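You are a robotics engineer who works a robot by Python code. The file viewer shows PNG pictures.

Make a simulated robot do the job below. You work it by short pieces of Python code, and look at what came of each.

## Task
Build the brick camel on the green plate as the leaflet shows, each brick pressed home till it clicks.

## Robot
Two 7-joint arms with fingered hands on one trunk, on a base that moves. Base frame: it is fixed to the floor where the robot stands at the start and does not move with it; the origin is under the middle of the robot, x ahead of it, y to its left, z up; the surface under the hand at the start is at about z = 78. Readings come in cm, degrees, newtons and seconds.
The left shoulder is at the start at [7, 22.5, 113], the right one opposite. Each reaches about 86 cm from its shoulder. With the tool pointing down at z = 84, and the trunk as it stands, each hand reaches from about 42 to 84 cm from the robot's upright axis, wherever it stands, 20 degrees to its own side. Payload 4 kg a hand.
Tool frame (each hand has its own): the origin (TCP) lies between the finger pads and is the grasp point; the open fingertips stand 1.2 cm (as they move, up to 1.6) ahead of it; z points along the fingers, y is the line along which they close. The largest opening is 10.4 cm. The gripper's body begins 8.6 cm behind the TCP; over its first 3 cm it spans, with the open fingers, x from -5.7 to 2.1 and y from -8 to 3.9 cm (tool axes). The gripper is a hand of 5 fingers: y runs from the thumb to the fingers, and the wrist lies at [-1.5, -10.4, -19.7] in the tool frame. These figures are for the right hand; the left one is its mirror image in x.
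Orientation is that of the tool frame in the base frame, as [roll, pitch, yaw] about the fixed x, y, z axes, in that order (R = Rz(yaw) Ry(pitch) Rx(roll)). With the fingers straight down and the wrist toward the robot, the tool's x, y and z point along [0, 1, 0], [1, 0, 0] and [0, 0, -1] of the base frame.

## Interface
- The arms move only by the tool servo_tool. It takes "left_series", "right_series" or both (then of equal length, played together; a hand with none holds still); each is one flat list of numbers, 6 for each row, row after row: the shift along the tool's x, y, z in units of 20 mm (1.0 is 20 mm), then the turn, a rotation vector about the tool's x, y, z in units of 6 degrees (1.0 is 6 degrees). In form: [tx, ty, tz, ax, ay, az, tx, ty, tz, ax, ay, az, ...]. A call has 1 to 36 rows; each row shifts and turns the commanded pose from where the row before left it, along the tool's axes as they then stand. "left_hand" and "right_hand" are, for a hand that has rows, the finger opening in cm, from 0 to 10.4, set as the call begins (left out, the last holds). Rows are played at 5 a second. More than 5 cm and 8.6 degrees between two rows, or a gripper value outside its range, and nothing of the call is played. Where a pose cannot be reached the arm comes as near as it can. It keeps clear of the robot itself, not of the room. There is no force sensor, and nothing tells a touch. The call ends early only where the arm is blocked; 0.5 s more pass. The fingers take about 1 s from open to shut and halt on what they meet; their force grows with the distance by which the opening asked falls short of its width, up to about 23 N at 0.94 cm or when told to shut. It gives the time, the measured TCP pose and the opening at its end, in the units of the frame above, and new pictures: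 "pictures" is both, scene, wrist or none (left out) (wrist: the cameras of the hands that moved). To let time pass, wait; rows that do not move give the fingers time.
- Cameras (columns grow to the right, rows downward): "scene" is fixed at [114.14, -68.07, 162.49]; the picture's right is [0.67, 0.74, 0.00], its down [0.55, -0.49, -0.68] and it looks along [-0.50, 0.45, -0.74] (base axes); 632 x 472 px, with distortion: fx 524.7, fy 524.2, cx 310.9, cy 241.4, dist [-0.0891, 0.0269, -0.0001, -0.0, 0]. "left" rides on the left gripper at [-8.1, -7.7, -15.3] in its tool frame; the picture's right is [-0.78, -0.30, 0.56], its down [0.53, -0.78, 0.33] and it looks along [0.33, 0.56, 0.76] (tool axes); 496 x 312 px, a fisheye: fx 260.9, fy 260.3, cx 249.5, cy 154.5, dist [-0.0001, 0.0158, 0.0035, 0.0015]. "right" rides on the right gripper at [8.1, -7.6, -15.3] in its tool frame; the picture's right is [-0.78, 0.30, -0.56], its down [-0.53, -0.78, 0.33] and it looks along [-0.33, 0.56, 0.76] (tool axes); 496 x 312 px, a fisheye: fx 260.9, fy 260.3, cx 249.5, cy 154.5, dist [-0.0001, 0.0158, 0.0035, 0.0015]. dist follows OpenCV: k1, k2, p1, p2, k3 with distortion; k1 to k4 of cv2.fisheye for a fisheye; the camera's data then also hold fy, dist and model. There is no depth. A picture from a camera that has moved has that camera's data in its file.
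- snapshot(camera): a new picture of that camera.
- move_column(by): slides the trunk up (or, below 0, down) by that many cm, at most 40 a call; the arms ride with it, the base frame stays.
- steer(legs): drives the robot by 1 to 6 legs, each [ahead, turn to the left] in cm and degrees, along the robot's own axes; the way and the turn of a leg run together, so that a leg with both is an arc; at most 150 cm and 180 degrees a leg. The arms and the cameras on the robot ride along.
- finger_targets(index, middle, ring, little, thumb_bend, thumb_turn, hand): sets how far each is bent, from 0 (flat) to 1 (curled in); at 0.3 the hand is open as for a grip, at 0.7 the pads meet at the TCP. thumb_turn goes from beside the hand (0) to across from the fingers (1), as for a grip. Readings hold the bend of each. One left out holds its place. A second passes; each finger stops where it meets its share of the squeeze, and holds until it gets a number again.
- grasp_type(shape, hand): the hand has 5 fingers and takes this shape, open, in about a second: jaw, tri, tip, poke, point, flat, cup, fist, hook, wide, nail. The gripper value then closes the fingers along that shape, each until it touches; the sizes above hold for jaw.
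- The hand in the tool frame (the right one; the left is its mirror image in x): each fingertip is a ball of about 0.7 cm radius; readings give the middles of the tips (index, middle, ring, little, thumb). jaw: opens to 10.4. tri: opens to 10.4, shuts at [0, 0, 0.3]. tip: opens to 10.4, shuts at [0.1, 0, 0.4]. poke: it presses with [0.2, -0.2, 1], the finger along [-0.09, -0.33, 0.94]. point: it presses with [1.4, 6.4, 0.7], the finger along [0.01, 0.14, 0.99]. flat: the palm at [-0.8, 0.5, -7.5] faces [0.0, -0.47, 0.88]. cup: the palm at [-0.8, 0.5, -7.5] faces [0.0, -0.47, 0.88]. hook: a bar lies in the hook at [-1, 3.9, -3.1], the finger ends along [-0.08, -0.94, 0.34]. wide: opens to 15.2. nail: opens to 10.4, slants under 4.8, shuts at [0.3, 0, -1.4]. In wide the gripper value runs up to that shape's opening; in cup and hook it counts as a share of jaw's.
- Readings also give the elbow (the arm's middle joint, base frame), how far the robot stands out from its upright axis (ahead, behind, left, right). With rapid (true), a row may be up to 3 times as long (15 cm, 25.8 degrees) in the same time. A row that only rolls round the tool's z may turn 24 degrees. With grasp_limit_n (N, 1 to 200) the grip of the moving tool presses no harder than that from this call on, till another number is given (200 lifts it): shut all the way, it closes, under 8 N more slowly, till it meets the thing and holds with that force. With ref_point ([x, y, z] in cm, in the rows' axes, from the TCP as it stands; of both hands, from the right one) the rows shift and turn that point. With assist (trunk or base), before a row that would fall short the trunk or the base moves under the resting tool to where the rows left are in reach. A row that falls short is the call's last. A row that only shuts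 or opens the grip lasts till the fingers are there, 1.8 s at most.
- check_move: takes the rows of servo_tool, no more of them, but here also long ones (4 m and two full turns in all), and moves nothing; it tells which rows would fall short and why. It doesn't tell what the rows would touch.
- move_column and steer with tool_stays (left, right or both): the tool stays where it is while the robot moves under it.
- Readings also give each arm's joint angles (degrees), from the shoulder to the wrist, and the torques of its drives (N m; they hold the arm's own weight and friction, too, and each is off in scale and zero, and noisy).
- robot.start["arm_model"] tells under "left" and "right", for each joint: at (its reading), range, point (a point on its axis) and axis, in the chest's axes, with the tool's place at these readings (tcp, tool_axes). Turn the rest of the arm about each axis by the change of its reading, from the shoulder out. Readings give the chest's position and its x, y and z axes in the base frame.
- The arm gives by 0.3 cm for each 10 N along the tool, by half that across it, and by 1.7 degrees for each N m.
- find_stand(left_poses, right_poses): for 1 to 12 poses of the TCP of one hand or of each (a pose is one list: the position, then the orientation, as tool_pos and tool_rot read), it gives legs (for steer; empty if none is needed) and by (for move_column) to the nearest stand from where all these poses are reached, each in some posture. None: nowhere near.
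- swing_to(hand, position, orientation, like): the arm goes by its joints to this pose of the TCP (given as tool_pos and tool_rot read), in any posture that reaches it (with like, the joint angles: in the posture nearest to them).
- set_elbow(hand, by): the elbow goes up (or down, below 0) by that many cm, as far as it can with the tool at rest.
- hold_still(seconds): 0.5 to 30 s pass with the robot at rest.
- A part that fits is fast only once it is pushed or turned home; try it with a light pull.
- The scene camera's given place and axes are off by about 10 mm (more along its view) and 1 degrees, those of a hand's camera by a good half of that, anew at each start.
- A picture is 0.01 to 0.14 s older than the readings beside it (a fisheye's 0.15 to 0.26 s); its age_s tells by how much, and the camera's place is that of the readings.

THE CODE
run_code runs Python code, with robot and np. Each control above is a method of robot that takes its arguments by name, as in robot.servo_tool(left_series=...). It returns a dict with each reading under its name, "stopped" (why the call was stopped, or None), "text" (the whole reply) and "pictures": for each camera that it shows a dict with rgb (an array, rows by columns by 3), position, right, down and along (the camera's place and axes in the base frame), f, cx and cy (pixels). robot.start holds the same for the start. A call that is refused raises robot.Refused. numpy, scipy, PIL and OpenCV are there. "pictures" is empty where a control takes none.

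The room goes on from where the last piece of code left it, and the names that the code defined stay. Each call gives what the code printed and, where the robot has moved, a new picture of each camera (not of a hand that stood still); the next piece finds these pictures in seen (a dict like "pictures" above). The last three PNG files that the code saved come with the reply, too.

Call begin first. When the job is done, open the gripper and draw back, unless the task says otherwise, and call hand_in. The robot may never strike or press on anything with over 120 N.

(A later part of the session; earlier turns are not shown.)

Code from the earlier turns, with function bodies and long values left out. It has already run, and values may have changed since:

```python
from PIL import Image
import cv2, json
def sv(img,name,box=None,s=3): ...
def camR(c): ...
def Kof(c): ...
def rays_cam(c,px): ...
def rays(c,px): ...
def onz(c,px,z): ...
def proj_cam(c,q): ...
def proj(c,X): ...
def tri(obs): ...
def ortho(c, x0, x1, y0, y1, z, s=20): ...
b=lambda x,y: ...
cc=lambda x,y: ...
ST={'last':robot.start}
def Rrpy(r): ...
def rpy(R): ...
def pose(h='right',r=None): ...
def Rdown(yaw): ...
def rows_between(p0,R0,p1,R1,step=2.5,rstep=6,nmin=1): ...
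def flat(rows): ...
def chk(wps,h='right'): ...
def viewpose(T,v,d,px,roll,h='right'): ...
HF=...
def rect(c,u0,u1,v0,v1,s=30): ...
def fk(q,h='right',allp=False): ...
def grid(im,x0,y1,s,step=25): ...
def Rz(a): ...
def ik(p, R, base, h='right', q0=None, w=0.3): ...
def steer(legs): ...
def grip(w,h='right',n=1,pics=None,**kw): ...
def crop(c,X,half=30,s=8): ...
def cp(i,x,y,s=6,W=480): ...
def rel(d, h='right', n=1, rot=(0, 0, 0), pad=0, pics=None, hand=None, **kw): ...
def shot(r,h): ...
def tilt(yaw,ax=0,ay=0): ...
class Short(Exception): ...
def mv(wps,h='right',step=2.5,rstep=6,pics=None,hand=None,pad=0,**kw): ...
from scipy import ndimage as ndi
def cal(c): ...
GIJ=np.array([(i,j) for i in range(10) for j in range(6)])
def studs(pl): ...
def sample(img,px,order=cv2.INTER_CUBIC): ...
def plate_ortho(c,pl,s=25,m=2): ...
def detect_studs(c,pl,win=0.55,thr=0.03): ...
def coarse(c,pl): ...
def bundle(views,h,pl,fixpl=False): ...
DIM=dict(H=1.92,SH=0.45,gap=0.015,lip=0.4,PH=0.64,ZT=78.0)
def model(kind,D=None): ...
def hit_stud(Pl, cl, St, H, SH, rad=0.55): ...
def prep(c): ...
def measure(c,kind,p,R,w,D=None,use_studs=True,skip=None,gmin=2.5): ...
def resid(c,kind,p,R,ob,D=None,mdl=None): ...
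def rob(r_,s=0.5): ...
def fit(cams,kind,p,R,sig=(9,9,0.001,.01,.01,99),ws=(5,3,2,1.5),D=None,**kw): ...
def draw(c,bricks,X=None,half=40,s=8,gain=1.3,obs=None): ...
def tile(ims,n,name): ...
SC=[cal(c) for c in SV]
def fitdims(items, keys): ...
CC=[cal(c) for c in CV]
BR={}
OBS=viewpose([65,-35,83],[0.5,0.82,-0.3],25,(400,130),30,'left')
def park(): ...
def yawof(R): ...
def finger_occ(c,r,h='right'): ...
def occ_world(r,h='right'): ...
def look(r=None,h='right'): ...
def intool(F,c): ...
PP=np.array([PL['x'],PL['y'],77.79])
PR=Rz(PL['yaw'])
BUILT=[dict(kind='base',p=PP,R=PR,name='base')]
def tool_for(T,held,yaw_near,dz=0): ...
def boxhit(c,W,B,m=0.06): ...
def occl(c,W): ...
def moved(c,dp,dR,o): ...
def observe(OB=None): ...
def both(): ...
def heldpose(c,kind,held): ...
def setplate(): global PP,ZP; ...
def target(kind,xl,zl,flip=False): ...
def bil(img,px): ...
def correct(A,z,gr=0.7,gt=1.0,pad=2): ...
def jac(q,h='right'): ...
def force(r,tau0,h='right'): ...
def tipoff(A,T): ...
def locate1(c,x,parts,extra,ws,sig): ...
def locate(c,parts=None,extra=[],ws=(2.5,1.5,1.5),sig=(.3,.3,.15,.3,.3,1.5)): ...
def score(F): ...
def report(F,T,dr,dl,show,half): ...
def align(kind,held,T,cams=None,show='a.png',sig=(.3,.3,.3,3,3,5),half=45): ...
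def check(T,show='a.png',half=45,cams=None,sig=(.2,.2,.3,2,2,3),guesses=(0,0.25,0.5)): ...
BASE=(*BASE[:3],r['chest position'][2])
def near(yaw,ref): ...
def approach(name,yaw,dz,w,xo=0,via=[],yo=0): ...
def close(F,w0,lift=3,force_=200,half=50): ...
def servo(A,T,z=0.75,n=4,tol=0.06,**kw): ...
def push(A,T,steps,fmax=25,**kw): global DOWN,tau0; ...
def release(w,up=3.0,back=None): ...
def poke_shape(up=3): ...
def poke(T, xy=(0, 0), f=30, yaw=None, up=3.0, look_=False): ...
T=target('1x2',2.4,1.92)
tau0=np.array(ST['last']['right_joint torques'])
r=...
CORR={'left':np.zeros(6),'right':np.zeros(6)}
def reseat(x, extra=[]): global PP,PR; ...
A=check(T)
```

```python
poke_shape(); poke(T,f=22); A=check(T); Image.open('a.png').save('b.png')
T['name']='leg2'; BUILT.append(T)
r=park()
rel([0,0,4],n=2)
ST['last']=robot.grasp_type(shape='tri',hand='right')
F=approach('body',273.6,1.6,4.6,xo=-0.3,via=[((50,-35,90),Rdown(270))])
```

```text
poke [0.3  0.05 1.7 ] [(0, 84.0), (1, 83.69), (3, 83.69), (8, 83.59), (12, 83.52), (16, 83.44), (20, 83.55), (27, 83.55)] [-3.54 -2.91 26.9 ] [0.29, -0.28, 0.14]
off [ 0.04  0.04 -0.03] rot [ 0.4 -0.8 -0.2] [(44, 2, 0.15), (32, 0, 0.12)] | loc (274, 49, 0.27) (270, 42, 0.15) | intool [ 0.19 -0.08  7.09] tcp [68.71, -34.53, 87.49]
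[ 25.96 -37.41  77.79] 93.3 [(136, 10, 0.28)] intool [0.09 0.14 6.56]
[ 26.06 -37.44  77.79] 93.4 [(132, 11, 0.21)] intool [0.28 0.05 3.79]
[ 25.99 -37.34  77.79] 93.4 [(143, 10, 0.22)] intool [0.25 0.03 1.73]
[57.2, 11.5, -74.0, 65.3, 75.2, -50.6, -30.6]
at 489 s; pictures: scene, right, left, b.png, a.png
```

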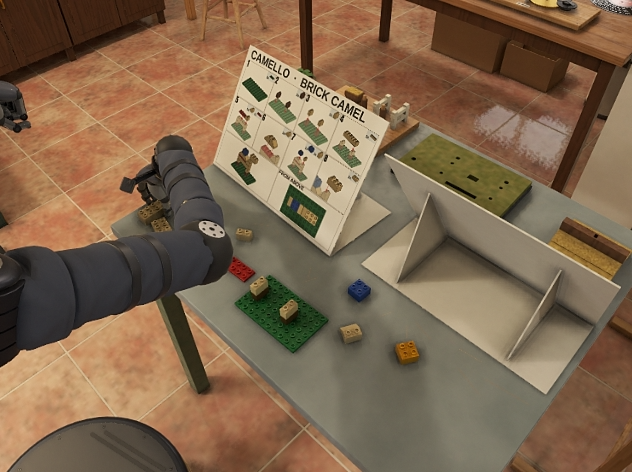

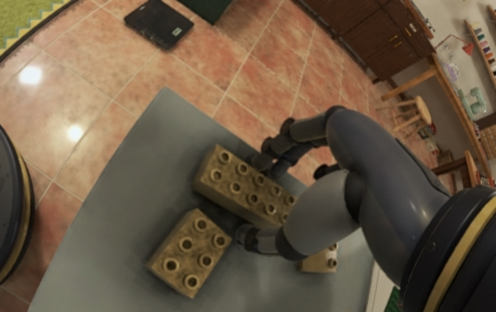

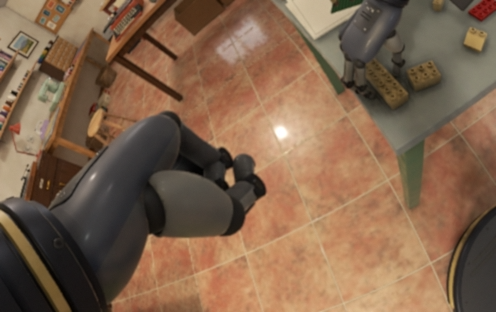

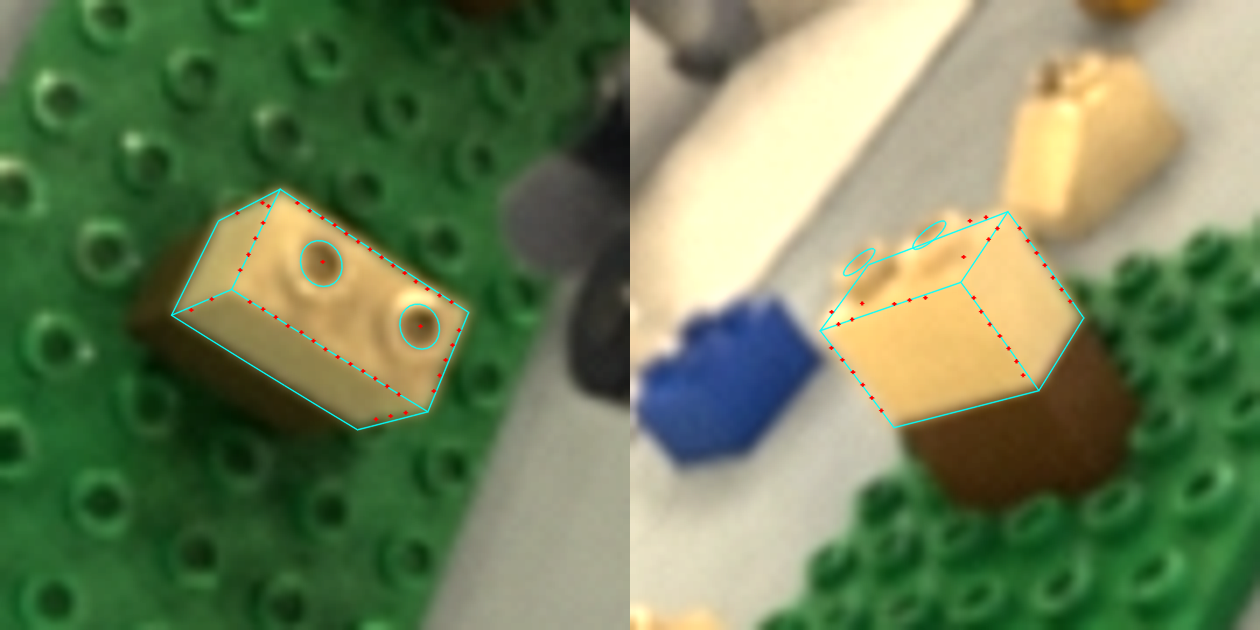

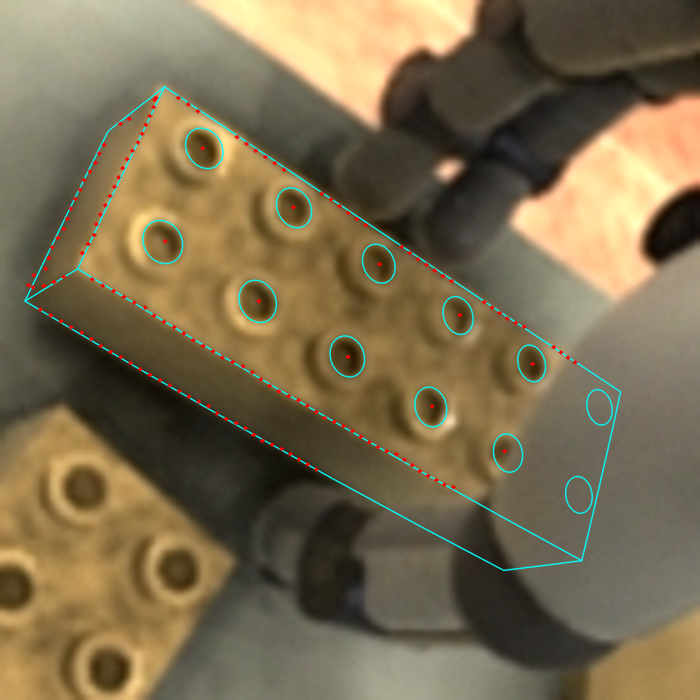

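```python
rel([0,0,-0.15],pad=1)
HELD=close(F,4.0,force_=14,half=75,lift=4)
def steady(kind,held,n=4,d=0.4):
    for i in range(n):
        r=rel([0,0,d*(-1)**i],n=2,pad=3,pics='wrist'); c=look(r); H_=heldpose(c,kind,held)
        F=fit([c],kind,H_['p'],H_['R'],sig=(1,1,.05,3,3,9),ws=(4,2,1.5)); held=intool(F,c); print(r['right_gripper_width'],F['q'],held[0],rpy(held[1]),r['right_bend'])
    return held
HELD=steady('2x6',HELD,6)
```

```text
2.58 [[0.91, 1.87, 0.44], [-0.91, 1.9, 0.27], [-2.54, -0.45, -6.47], [-3.73, -0.64, -7.0], [0.0, -2.28, 0.33]]
[(125, 9, 0.31)] [ 0.31 -0.08  1.47] [-180.     -0.2   179.83]
2.58 [(118, 9, 0.15)] [ 0.27 -0.04  1.56] [-179.78    1.02  179.49]
2.57 [(112, 9, 0.12)] [ 0.26 -0.03  1.59] [-179.85    0.84  179.46] [0.61, 0.61, 1.0, 1.0, 0.59, 1.0]
2.57 [(114, 9, 0.14)] [ 0.24 -0.01  1.59] [178.57  -0.8  178.46] [0.6, 0.6, 1.0, 1.0, 0.59, 1.0]
2.57 [(115, 9, 0.12)] [ 0.28 -0.02  1.58] [178.97   0.21 179.64] [0.6, 0.61, 1.0, 1.0, 0.58, 1.0]
2.57 [(115, 9, 0.14)] [ 0.28 -0.02  1.57] [178.96   0.24 179.65] [0.6, 0.61, 1.0, 1.0, 0.58, 1.0]
2.57 [(118, 9, 0.13)] [ 0.28 -0.02  1.57] [179.     0.22 179.6 ] [0.6, 0.61, 1.0, 1.0, 0.58, 1.0]
2.57 [(116, 9, 0.14)] [ 0.28 -0.02  1.57] [179.06   0.29 179.68] [0.6, 0.61, 1.0, 1.0, 0.58, 1.0]
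at 502 s; pictures: scene, right, a.png
```

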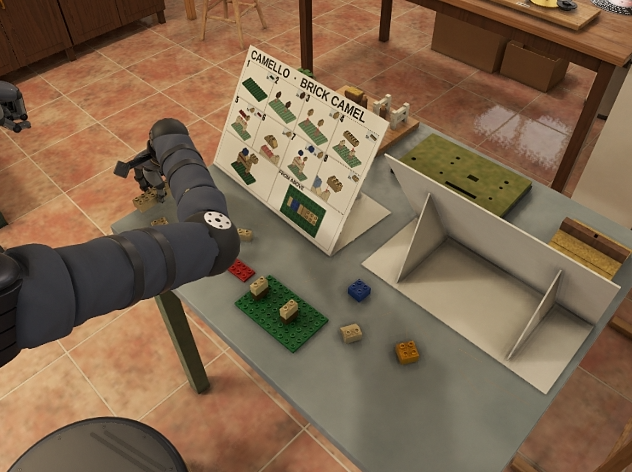

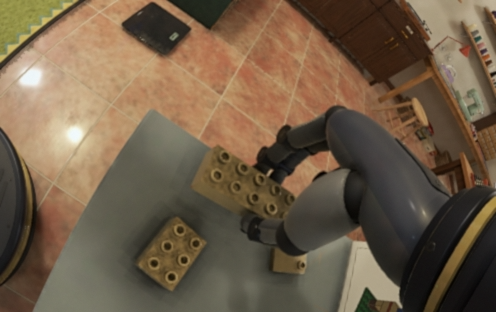

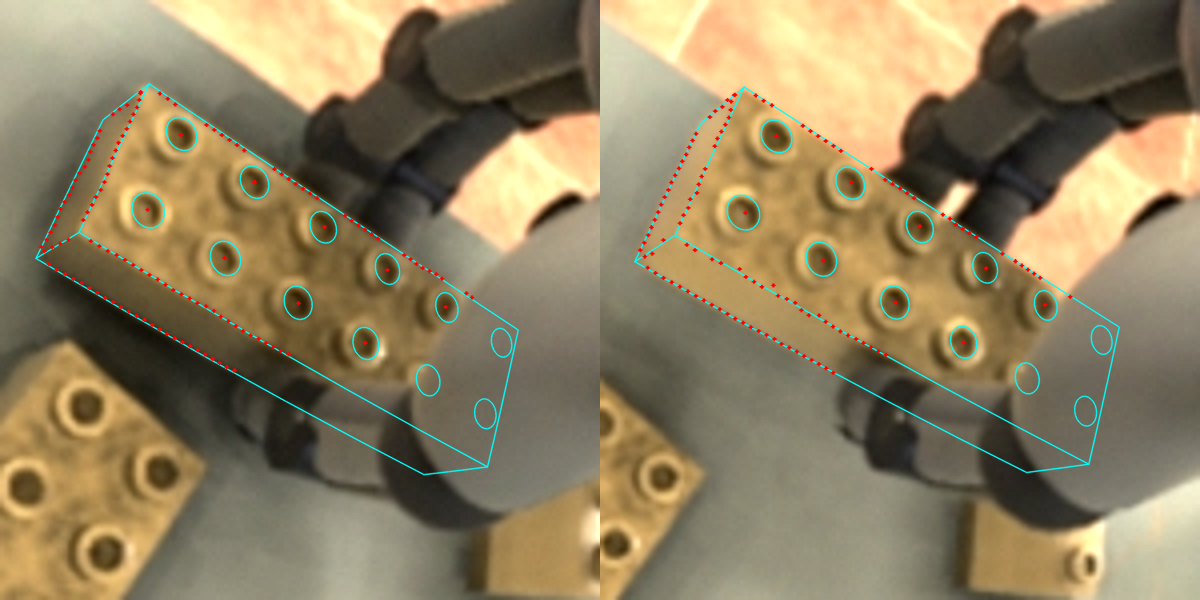

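```python
T=target('2x6',-1.6,3.84)
p,R=tool_for(T,HELD,184,2.0)
r=mv([((32,-37,89),Rdown(262)),(p+[-8,0,4],Rdown(200)),(p+[0,0,3],R),(p,R)],pad=2); print(r['right_joint angles'])
def handpts(p,R,h):
    m=np.array([1 if h=='right' else -1,1,1])
    pts=[([8.1,-7.6,-15.3],3),([-1.5,-10.4,-19.7],5),([-1.5,-6,-13],5),([-1.5,-1,-8],5),([-1,1,-4],3.5),([0,0,0],2.5),([4,-9,-18],2.5)]
    return [(R@(np.array(q)*m)+p,rad) for q,rad in pts]
def gapLR(pl,Rl,pr,Rr): return min(np.linalg.norm(a-b)-ra-rb for a,ra in handpts(pl,Rl,'left') for b,rb in handpts(pr,Rr,'right'))
print(gapLR(*OBS,p,R),gapLR(*OBS,p+[-3.2,0,-2],R))
```

```text
[35.8, 71.4, -61.3, 125.9, 26.1, -68.6, 78.0]
5.518296080493137 1.7983589765946988
at 506 s; pictures: scene, right
```

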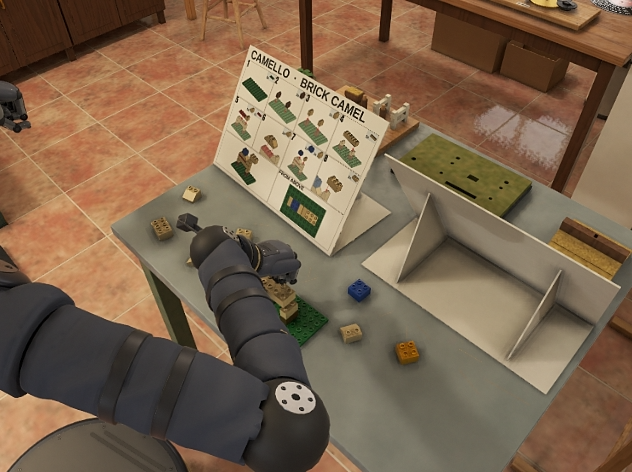

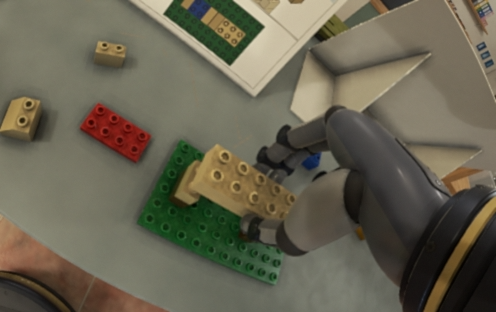

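```python
OBS=(OBS[0]+[-2,-0.5,0.3],OBS[1]); print(gapLR(*OBS,p+[-3.2,0,-2],R))
r=observe()
A=align('2x6',HELD,T,half=78)
A=servo(A,T,half=78,tol=0.05)
```

```text
3.155233217847087
off [ 0.03 -0.29  2.16] rot [-0.7  0.2 -0.5] [(116, 9, 0.26), (98, 0, 0.16)] | loc (207, 29, 0.27) (280, 39, 0.14) | intool [ 0.32 -0.08  1.49] tcp [65.22, -35.24, 85.95]
off [ 0.03 -0.09  0.85] rot [-0.2  0.2 -0. ] [(111, 9, 0.23), (88, 0, 0.21)] | loc (205, 28, 0.25) (269, 39, 0.15) | intool [ 0.31 -0.08  1.5 ] tcp [65.17, -35.12, 84.68]
off [-0.01 -0.01  0.79] rot [-0.4  0.3 -0. ] [(110, 9, 0.24), (91, 0, 0.19)] | loc (198, 28, 0.28) (269, 38, 0.15) | intool [ 0.31 -0.09  1.5 ] tcp [65.11, -35.05, 84.51]
at 513 s; pictures: scene, right, left, a.png
```

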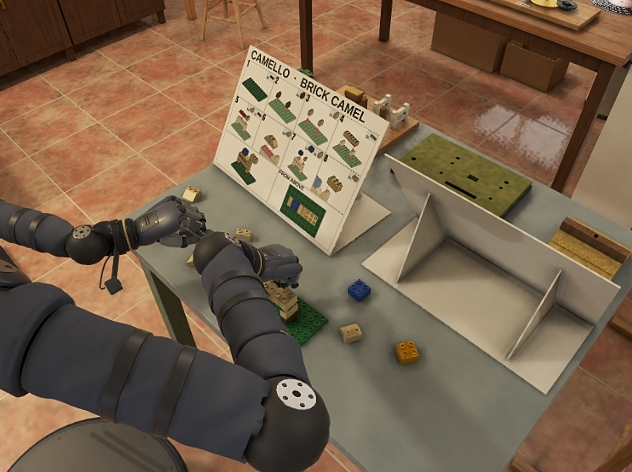

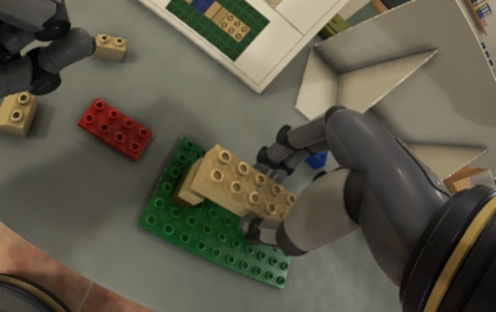

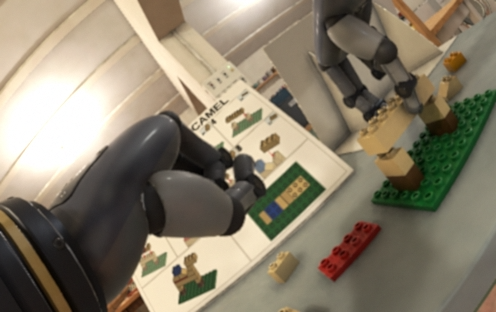

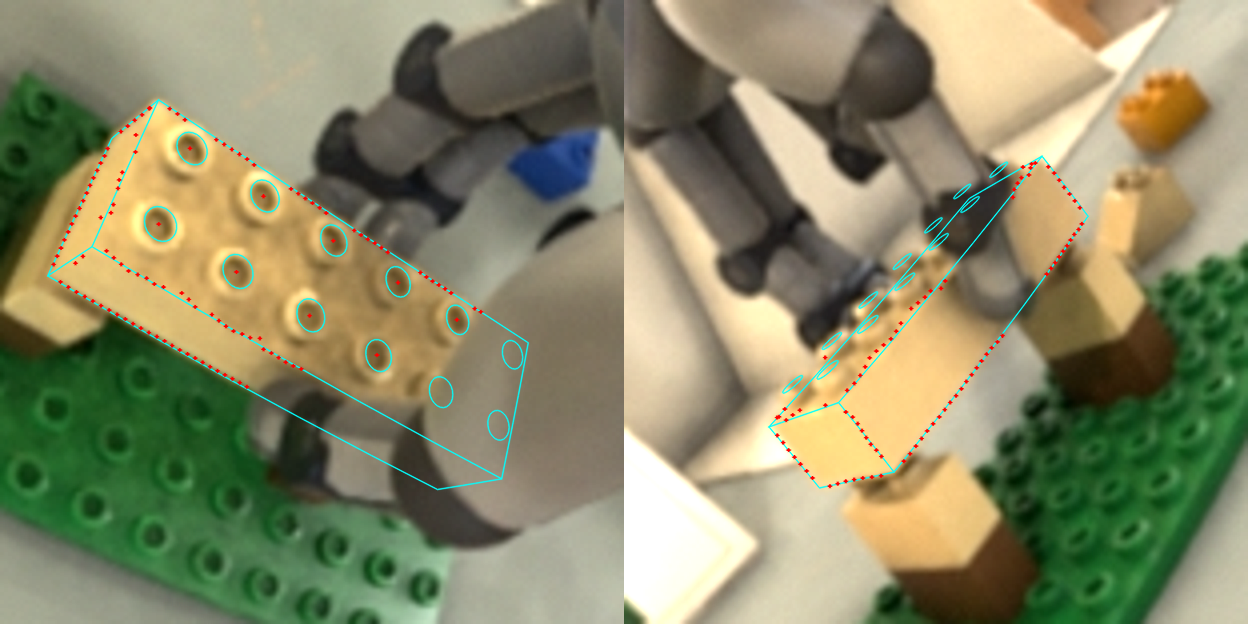

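```python
DOWN=0; tau0=np.array(ST['last']['right_joint torques'])
A=push(A,T,[0.4,0.3,0.3,0.3,0.3,0.3],fmax=17,half=78)
```

```text
off [0.02 0.   0.41] rot [ 0.   0.1 -0.2] [(114, 9, 0.28), (94, 0, 0.17)] | loc (202, 28, 0.3) (268, 37, 0.15) | intool [ 0.31 -0.07  1.5 ] tcp [65.25, -34.92, 84.17]
    down 0.4 F [-0.89  0.95 -0.72]
off [0.01 0.02 0.36] rot [-0.1 -0.  -0.3] [(122, 9, 0.28), (91, 0, 0.22)] | loc (191, 27, 0.28) (252, 39, 0.15) | intool [ 0.3  -0.07  1.46] tcp [65.07, -35.07, 83.95]
    down 0.7 F [-0.27  1.53  1.85]
off [0.02 0.02 0.31] rot [ 0.3  0.1 -0.2] [(116, 9, 0.26), (96, 0, 0.2)] | loc (202, 27, 0.28) (258, 39, 0.16) | intool [ 0.24 -0.1   1.46] tcp [65.03, -34.92, 84.01]
    down 1.0 F [0.46 0.82 7.2 ]
off [-0.04 -0.    0.08] rot [0.3 0.5 0.1] [(109, 9, 0.25), (80, 0, 0.26)] | loc (196, 27, 0.26) (243, 39, 0.15) | intool [ 0.32 -0.17  1.35] tcp [64.97, -34.87, 83.72]
    down 1.3 F [ 0.61 -0.74  9.08]
off [-0.03 -0.01  0.07] rot [-0.6  0.3 -0. ] [(110, 9, 0.23), (79, 0, 0.23)] | loc (190, 27, 0.27) (240, 39, 0.15) | intool [ 0.31 -0.19  1.3 ] tcp [64.94, -34.9, 83.52]
    down 1.6 F [ 1.53 -1.3  11.93]
off [-0.02  0.01  0.04] rot [-1.2  0.2 -0. ] [(100, 9, 0.27), (79, 0, 0.24)] | loc (194, 27, 0.27) (241, 40, 0.15) | intool [ 0.29 -0.21  1.21] tcp [65.08, -34.87, 83.44]
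    down 1.9 F [ 1.74 -1.57 15.12]
at 520 s; pictures: scene, right, a.png
```

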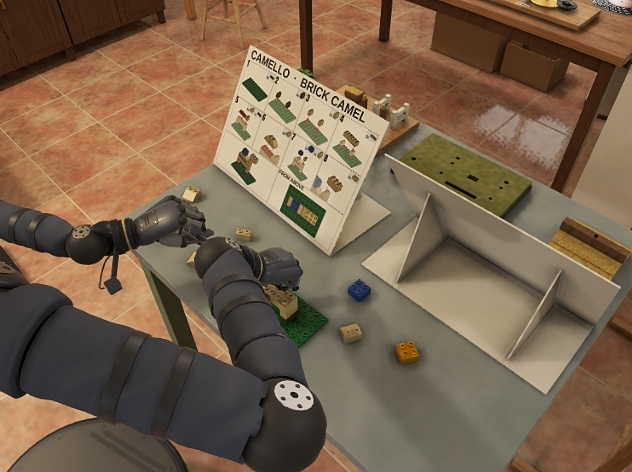

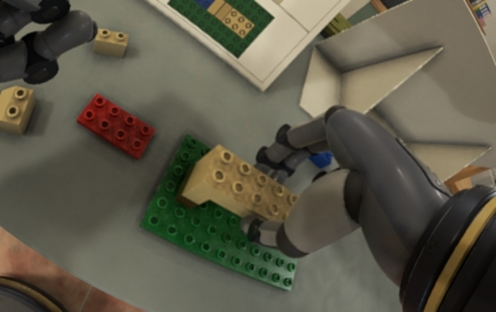

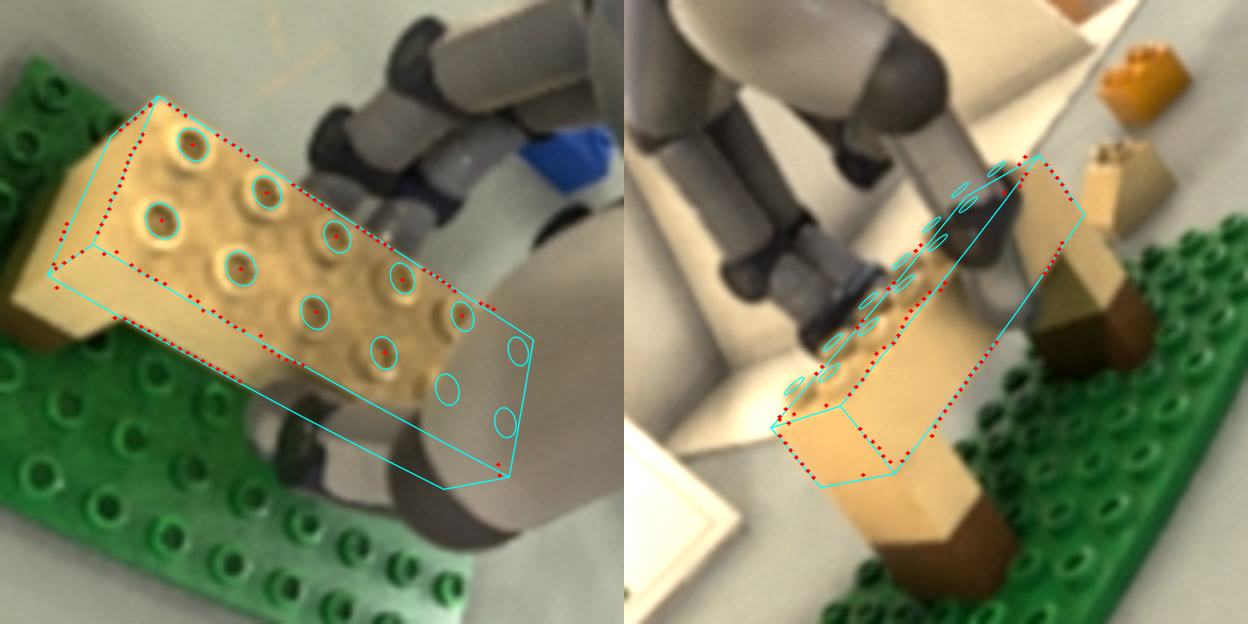

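```python
release(4.8,back=0.7); A=check(T,half=78)
poke_shape(up=2)
poke(T,(-4,0),f=24,yaw=235,up=1.5); poke(T,(4,0),f=24,yaw=235,up=4); A=check(T,half=78); print(A['dr']['corr'],A['dl']['corr'])
```

```text
F after unloading [-0.93  1.03  5.87]
off [-0.06 -0.02  0.07] rot [-0.9  0.3  0.3] [(118, 11, 0.21), (103, 0, 0.25)] | loc (175, 28, 0.26) (240, 38, 0.15) | intool [ 0.39 -0.24  3.94] tcp [65.14, -35.03, 86.32]
poke [0.27 0.17 1.78] [(1, 85.83), (6, 85.7), (11, 85.69), (13, 85.69), (19, 85.67), (25, 85.58)] [ 2.05 -0.89 24.77] [0.28, -0.2, 0.24]
poke [0.3  0.31 1.37] [(0, 86.02), (4, 85.82), (9, 85.87), (13, 85.74), (19, 85.91), (23, 85.9), (27, 85.74)] [-1.59  3.97 26.73] [0.27, -0.46, 0.14]
off [-0.24  0.05  0.4 ] rot [ 1.2 -0.3 -0.1] [(119, 4, 0.22), (103, 0, 0.3)] | loc (177, 6, 0.21) (188, 4, 0.12) | intool [2.78 3.6  7.31] tcp [68.82, -34.65, 90.17]
[ 0.32 -0.31 -0.18 -0.8   0.11  0.34] [ 0.3   0.07 -0.11  0.53  0.01  0.08]
at 546 s; pictures: scene, right, a.png
```

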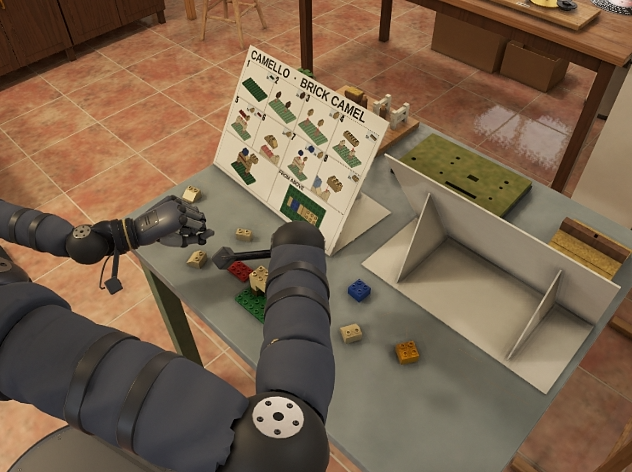

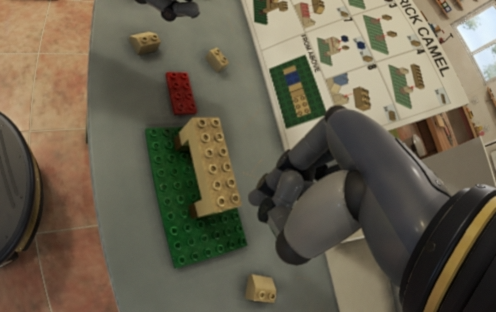

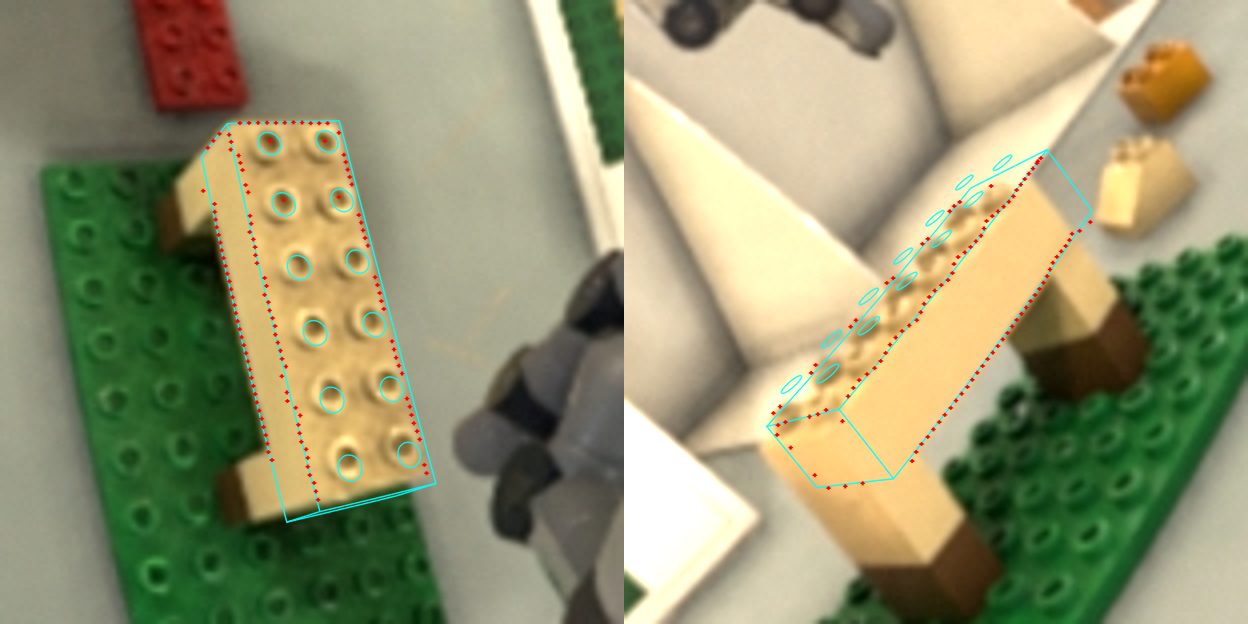

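```python
def replate(c,extra=[],rng=1.3):
    s=20; pl=dict(x=PP[0],y=PP[1],z=78.88,yaw=yawof(PR),pitch=1.6); im,us,vs=plate_ortho(c,pl,s,3.2)
    g=np.log(im[...,1].clip(0)+8); green=((im[...,1]>1.25*im[...,0])&(im[...,1]>1.25*im[...,2])&(im[...,1]>12)).astype(np.float32)
    yy,xx=np.mgrid[-12:13,-12:13]/s; rr=np.hypot(xx,yy)
    ring=np.exp(-((rr-0.39)/0.07)**2); cen=1/(1+np.exp((rr-0.22)/0.03)); k=ring/ring.sum()-cen/cen.sum()
    gf=cv2.filter2D(green,-1,(rr<0.5).astype(np.float32)/(rr<0.5).sum())
    resp=cv2.GaussianBlur(cv2.filter2D(g,-1,k.astype(np.float32)).clip(-0.2,0.25)*(gf>0.9),(0,0),1.2)
    G=(GIJ-[4.5,2.5])*1.6; best=[]
    ds=np.arange(-rng,rng+.01,0.05); DX,DY=np.meshgrid(ds,ds)
    for a in np.arange(-7,7.1,0.5):
        Q=G@Rz(a)[:2,:2].T
        sc=ndi.map_coordinates(resp,[(Q[:,1,None,None]+DY-vs[0])*s,(Q[:,0,None,None]+DX-us[0])*s],order=1).sum(0)
        i=np.unravel_index(sc.argmax(),sc.shape); best.append((sc[i],DX[i],DY[i],a))
    sc,dx,dy,a=max(best); t=PR@[dx,dy,0]; x=-Rz(-a)@t
    reseat([x[0],x[1],0,0,0,-a],extra); print('   shift',round(dx,2),round(dy,2),a,'score',round(float(sc),1))
replate(look(),[T])
A=check(T,half=78); print(A['dr']['corr'],A['dl']['corr'])
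```

```text
plate [ 65.62 -34.49  77.79] 4.08
   shift -0.8 0.55 -0.5 score 7.2
off [0.05 0.   0.05] rot [ 0.  -0.9 -0.4] [(113, 12, 0.27), (105, 0, 0.26)] | loc (187, 36, 0.17) (265, 39, 0.14) | intool [2.8  3.89 7.73] tcp [68.82, -34.65, 90.15]
[ 0.    0.06 -0.1   0.06  0.3  -0.1 ] [-0.1  -0.31 -0.02  0.52  0.18 -0.1 ]
at 547 s; pictures: scene, a.png
```

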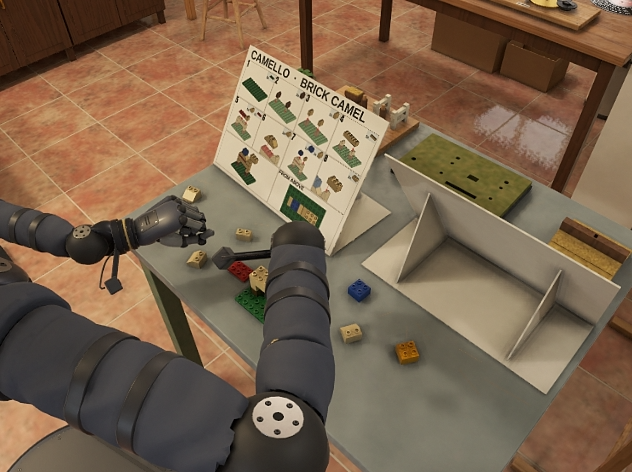

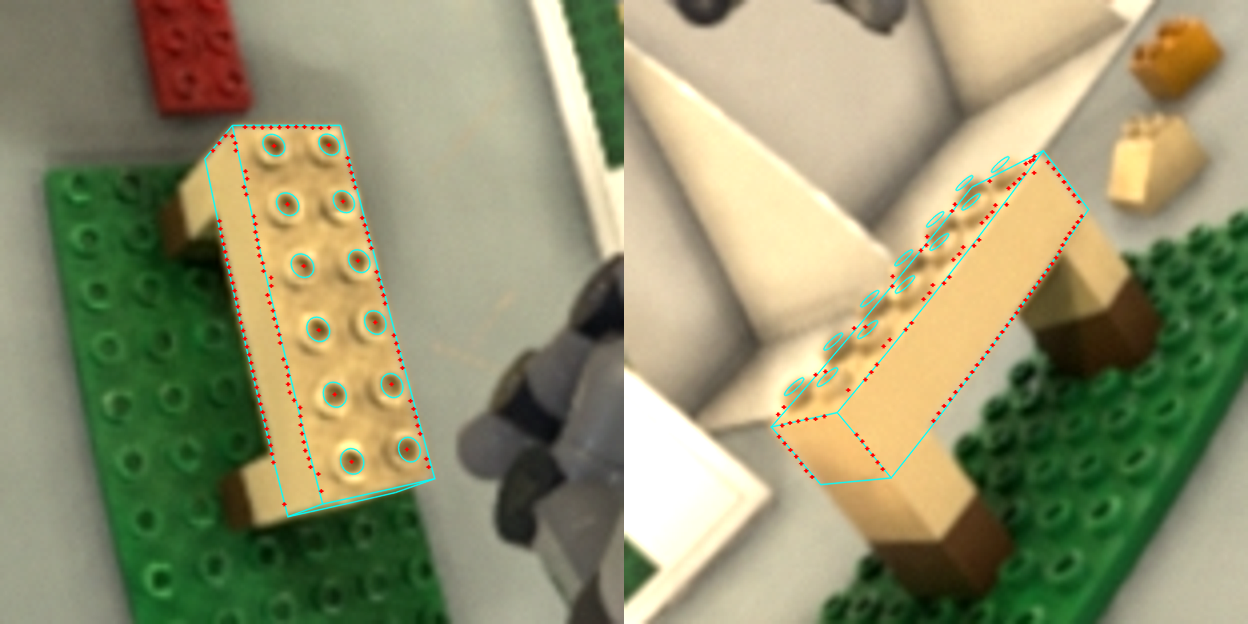

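```python
T['name']='body'; BUILT.append(T)
r=mv([((78,-32,94),Rdown(245))])
def sideview(zc,xl=-1.2,d=17,v=(0.1,0.97,-0.15),roll=30,px=(405,140)):
    p,R=viewpose(PP+PR@[xl,0,0]+[0,0,zc-PP[2]],PR@np.array(v),d,px,roll,'left'); W=(HF*[-1,1,1])@R.T+p
    q,e,m=ik(p,R,BASE,'left',q0=ST['last']['left_joint angles']); print('side',p,W.min(0),W.max(0),round(e,2),round(m)); return p,R
def persp(c,X,size=14,n=900):
    # upright pinhole view centred on X
    z=X-c['position']; L=np.linalg.norm(z); z/=L; x=np.cross(z,[0,0,1.]); x/=np.linalg.norm(x); y=np.cross(z,x)
    g=np.linspace(-size/2,size/2,n); U,Vv=np.meshgrid(g,g)
    return sample(c['rgb'],proj(c,X+U[...,None]*x+Vv[...,None]*y).reshape(n,n,2))
SIDE=sideview(83.5,roll=35)
```

```text
side [ 53.48 -35.76  87.13] [ 47.62 -58.04  82.66] [ 66.24 -34.51  97.47] 0.0 14
at 548 s; pictures: scene, right
```

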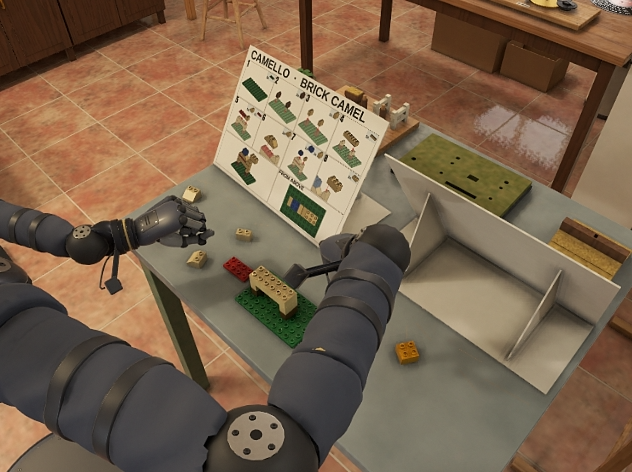

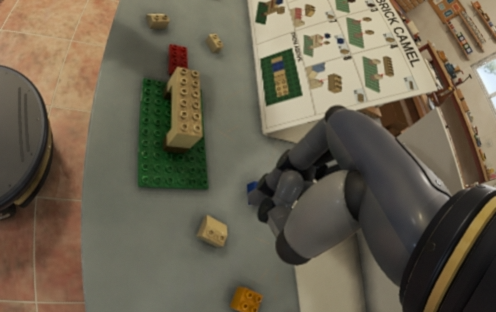

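```python
FB=np.array([[x,y,z] for x in np.linspace(-2.8,5.8,6) for y in np.linspace(-5.2,4.1,6) for z in np.linspace(-12.9,-1.2,8)])
def clr(p,R):
    Q=(FB@R.T+p-PP)@PR; lo=np.array([-6.4,-1.6,0]); hi=np.array([6.4,1.6,13]); return np.linalg.norm(np.maximum(0,np.maximum(lo-Q,Q-hi)),axis=1).min()
SIDE=sideview(83.5,roll=35,d=19); print(clr(*SIDE))
if clr(*SIDE)>2.5:
    r=mv([SIDE],'left',step=1.5,pad=3,pics='wrist'); c=look(r,'left'); CORR['left']=np.zeros(6)
    im=persp(c,PP+PR@[-1.2,-1.6,4],13,1100); Image.fromarray(im).save('a.png')
```

```text
side [ 53.41 -37.74  87.44] [ 47.56 -60.02  82.96] [ 66.18 -36.48  97.78] 0.0 16
2.648165906149145
at 550 s; pictures: scene, left, a.png
```

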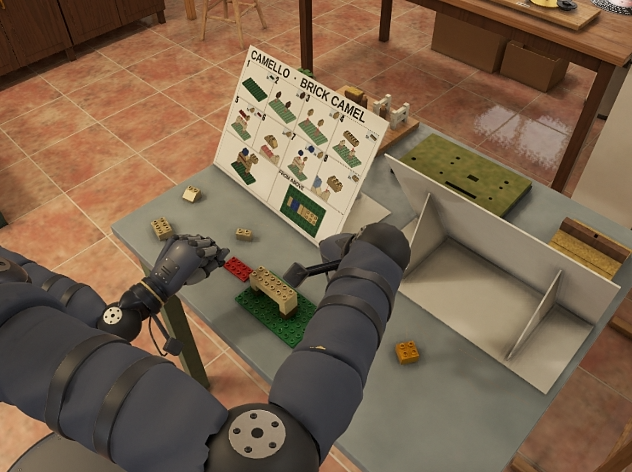

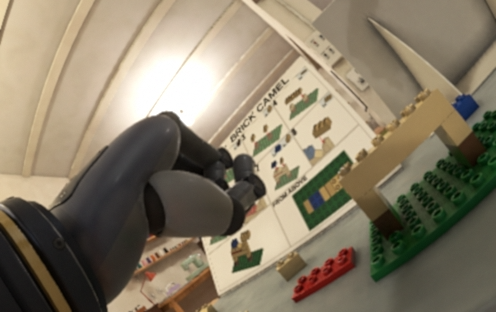

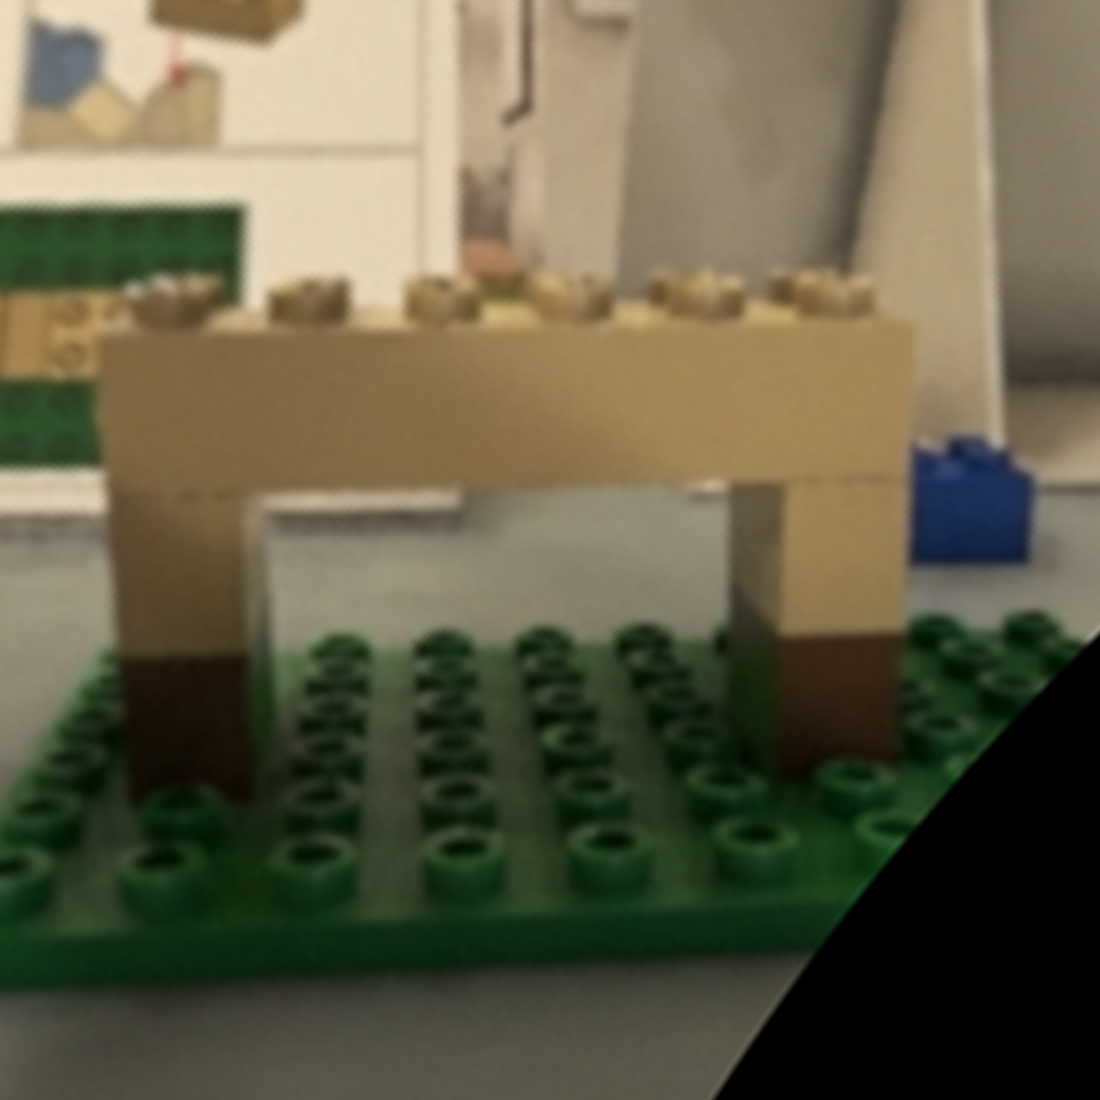

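```python
DIM['sx']=0.0
it=[(c,'slope',BR['s1']['p'],BR['s1']['R']) for c in SC[0:3]+SC[5:6]]+[(c,'slope',BR['s3']['p'],BR['s3']['R']) for c in (CC[15],CC[18])]
Fs,D=fitdims(it,['lip','sx'])
r=mv([(OBS[0]+[-2,-2,1],OBS[1])],'left'); r=park()
ST['last']=robot.grasp_type(shape='tri',hand='right')
F=approach('s1',206.4,1.4,5.2,xo=-0.35,via=[((62,-36,94),Rdown(230)),((50,-38,90),Rdown(210))])
```

```text
{'lip': np.float64(0.7), 'sx': np.float64(0.028)} [0.04 0.01]
slope [ 44.09 -39.62  77.24] [ 0.03  0.06 25.88] [(45, 2, 0.14)]
slope [ 44.5  -39.33  76.43] [ 0.14  0.1  26.52] [(58, 2, 0.22)]
slope [ 44.85 -39.46  77.55] [ 0.02 -0.01 26.64] [(72, 2, 0.09)]
slope [ 44.53 -39.46  77.46] [ 0.11 -0.01 26.21] [(66, 2, 0.13)]
slope [ 79.18 -28.4   77.21] [  0.06  -0.07 -24.93] [(52, 2, 0.14)]
slope [ 79.01 -28.36  77.52] [  0.17   0.04 -25.13] [(49, 1, 0.07)]
[ 44.57 -39.53  77.79] 25.7 [(81, 2, 0.25)] intool [0.48 0.02 6.41]
[ 44.63 -39.62  77.79] 25.4 [(80, 2, 0.31)] intool [ 0.47 -0.08  3.82]
[ 44.6  -39.42  77.79] 25.1 [(95, 2, 0.25)] intool [ 0.22 -0.03  1.43]
[41.0, 38.5, -72.7, 111.7, 16.5, -72.6, 67.0]
at 563 s; pictures: scene, right, left, a.png
```

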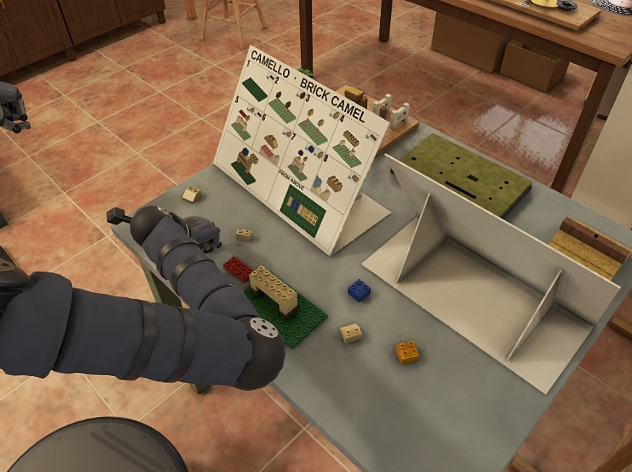

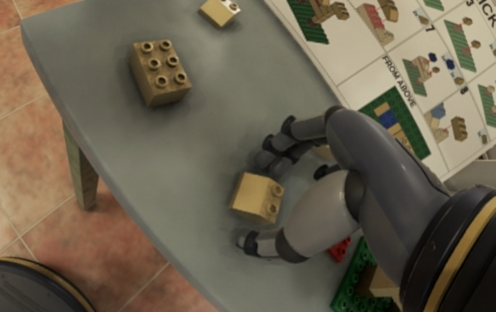

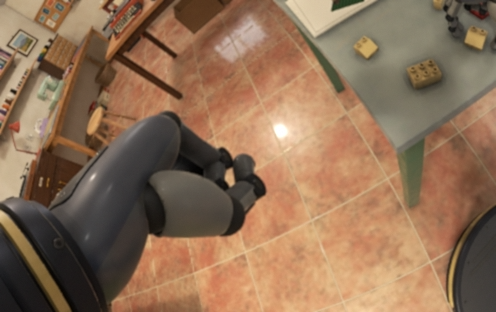

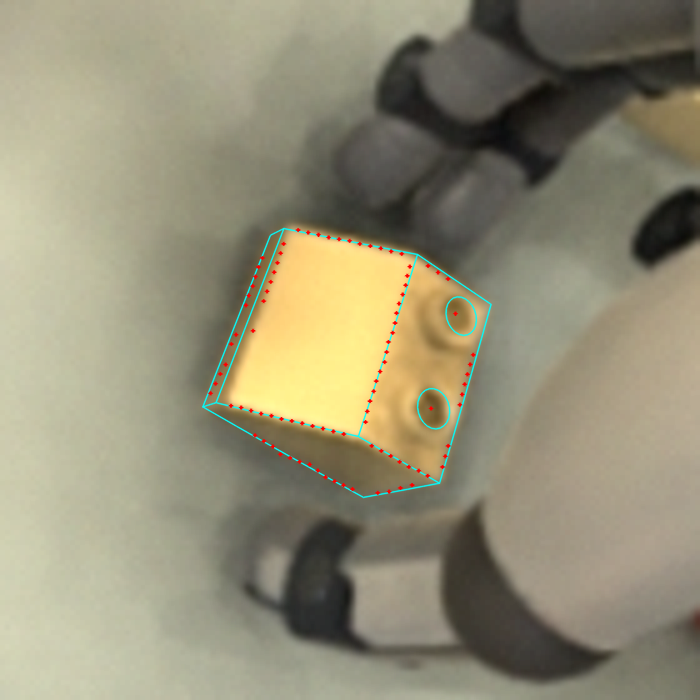

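```python
DIM['lip']=0.64
HELD=close(F,4.0,force_=14,half=60,lift=4); Image.open('a.png').save('b.png')
T=target('slope',1.6,5.76)
p,R=tool_for(T,HELD,184,1.8)
r=mv([((47,-39,91),Rdown(200)),(p+[0,0,3],R),(p,R)],pad=2); print(r['right_joint angles'],rpy(R))
r=observe(); CORR['left']=np.array([-0.1,-0.2,-0.05,0.5,0.18,-0.1])
A=align('slope',HELD,T,half=60)
A=servo(A,T,half=60,tol=0.05)
```

```text
2.62 [[0.91, 1.91, 0.32], [-0.8, 2.07, 0.37], [-2.49, -0.54, -6.41], [-3.72, -0.58, -7.02], [0.02, -2.23, 0.29]]
[(70, 2, 0.24)] [0.2  0.02 1.47] [-179.8    -0.2   178.89]
2.59 [(75, 2, 0.14)] [ 0.19 -0.02  1.53] [178.08  -0.05 178.63]
[34.9, 75.1, -58.8, 126.0, 27.3, -66.5, 78.0] [ 178.08    0.01 -177.29]
off [-0.03 -0.04  1.64] rot [ 1.5  0.1 -3.2] [(78, 2, 0.15), (34, 0, 0.26)] | loc (300, 37, 0.23) (361, 39, 0.19) | intool [ 0.23 -0.07  1.48] tcp [67.41, -34.27, 87.32]
off [ 0.05 -0.04  0.79] rot [0.3 1.1 1.8] [(75, 1, 0.14), (40, 0, 0.37)] | loc (293, 35, 0.2) (359, 38, 0.17) | intool [ 0.18 -0.04  1.53] tcp [67.32, -34.07, 86.56]
off [0.06 0.01 0.83] rot [ 0.4 -0.4  0.9] [(78, 2, 0.17), (41, 0, 0.27)] | loc (281, 36, 0.22) (361, 37, 0.17) | intool [ 0.17 -0.06  1.5 ] tcp [67.27, -34.18, 86.62]
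off [-0.02  0.07  0.81] rot [-0.5  0.5  0.2] [(77, 2, 0.18), (36, 0, 0.22)] | loc (305, 38, 0.23) (356, 37, 0.17) | intool [ 0.18 -0.06  1.5 ] tcp [67.21, -34.15, 86.55]
off [-0.   -0.04  0.71] rot [ 0.1 -0.3  0.1] [(79, 2, 0.17), (42, 0, 0.35)] | loc (283, 35, 0.21) (359, 37, 0.17) | intool [ 0.18 -0.05  1.49] tcp [67.34, -34.23, 86.45]
at 581 s; pictures: scene, right, left, b.png, a.png
```

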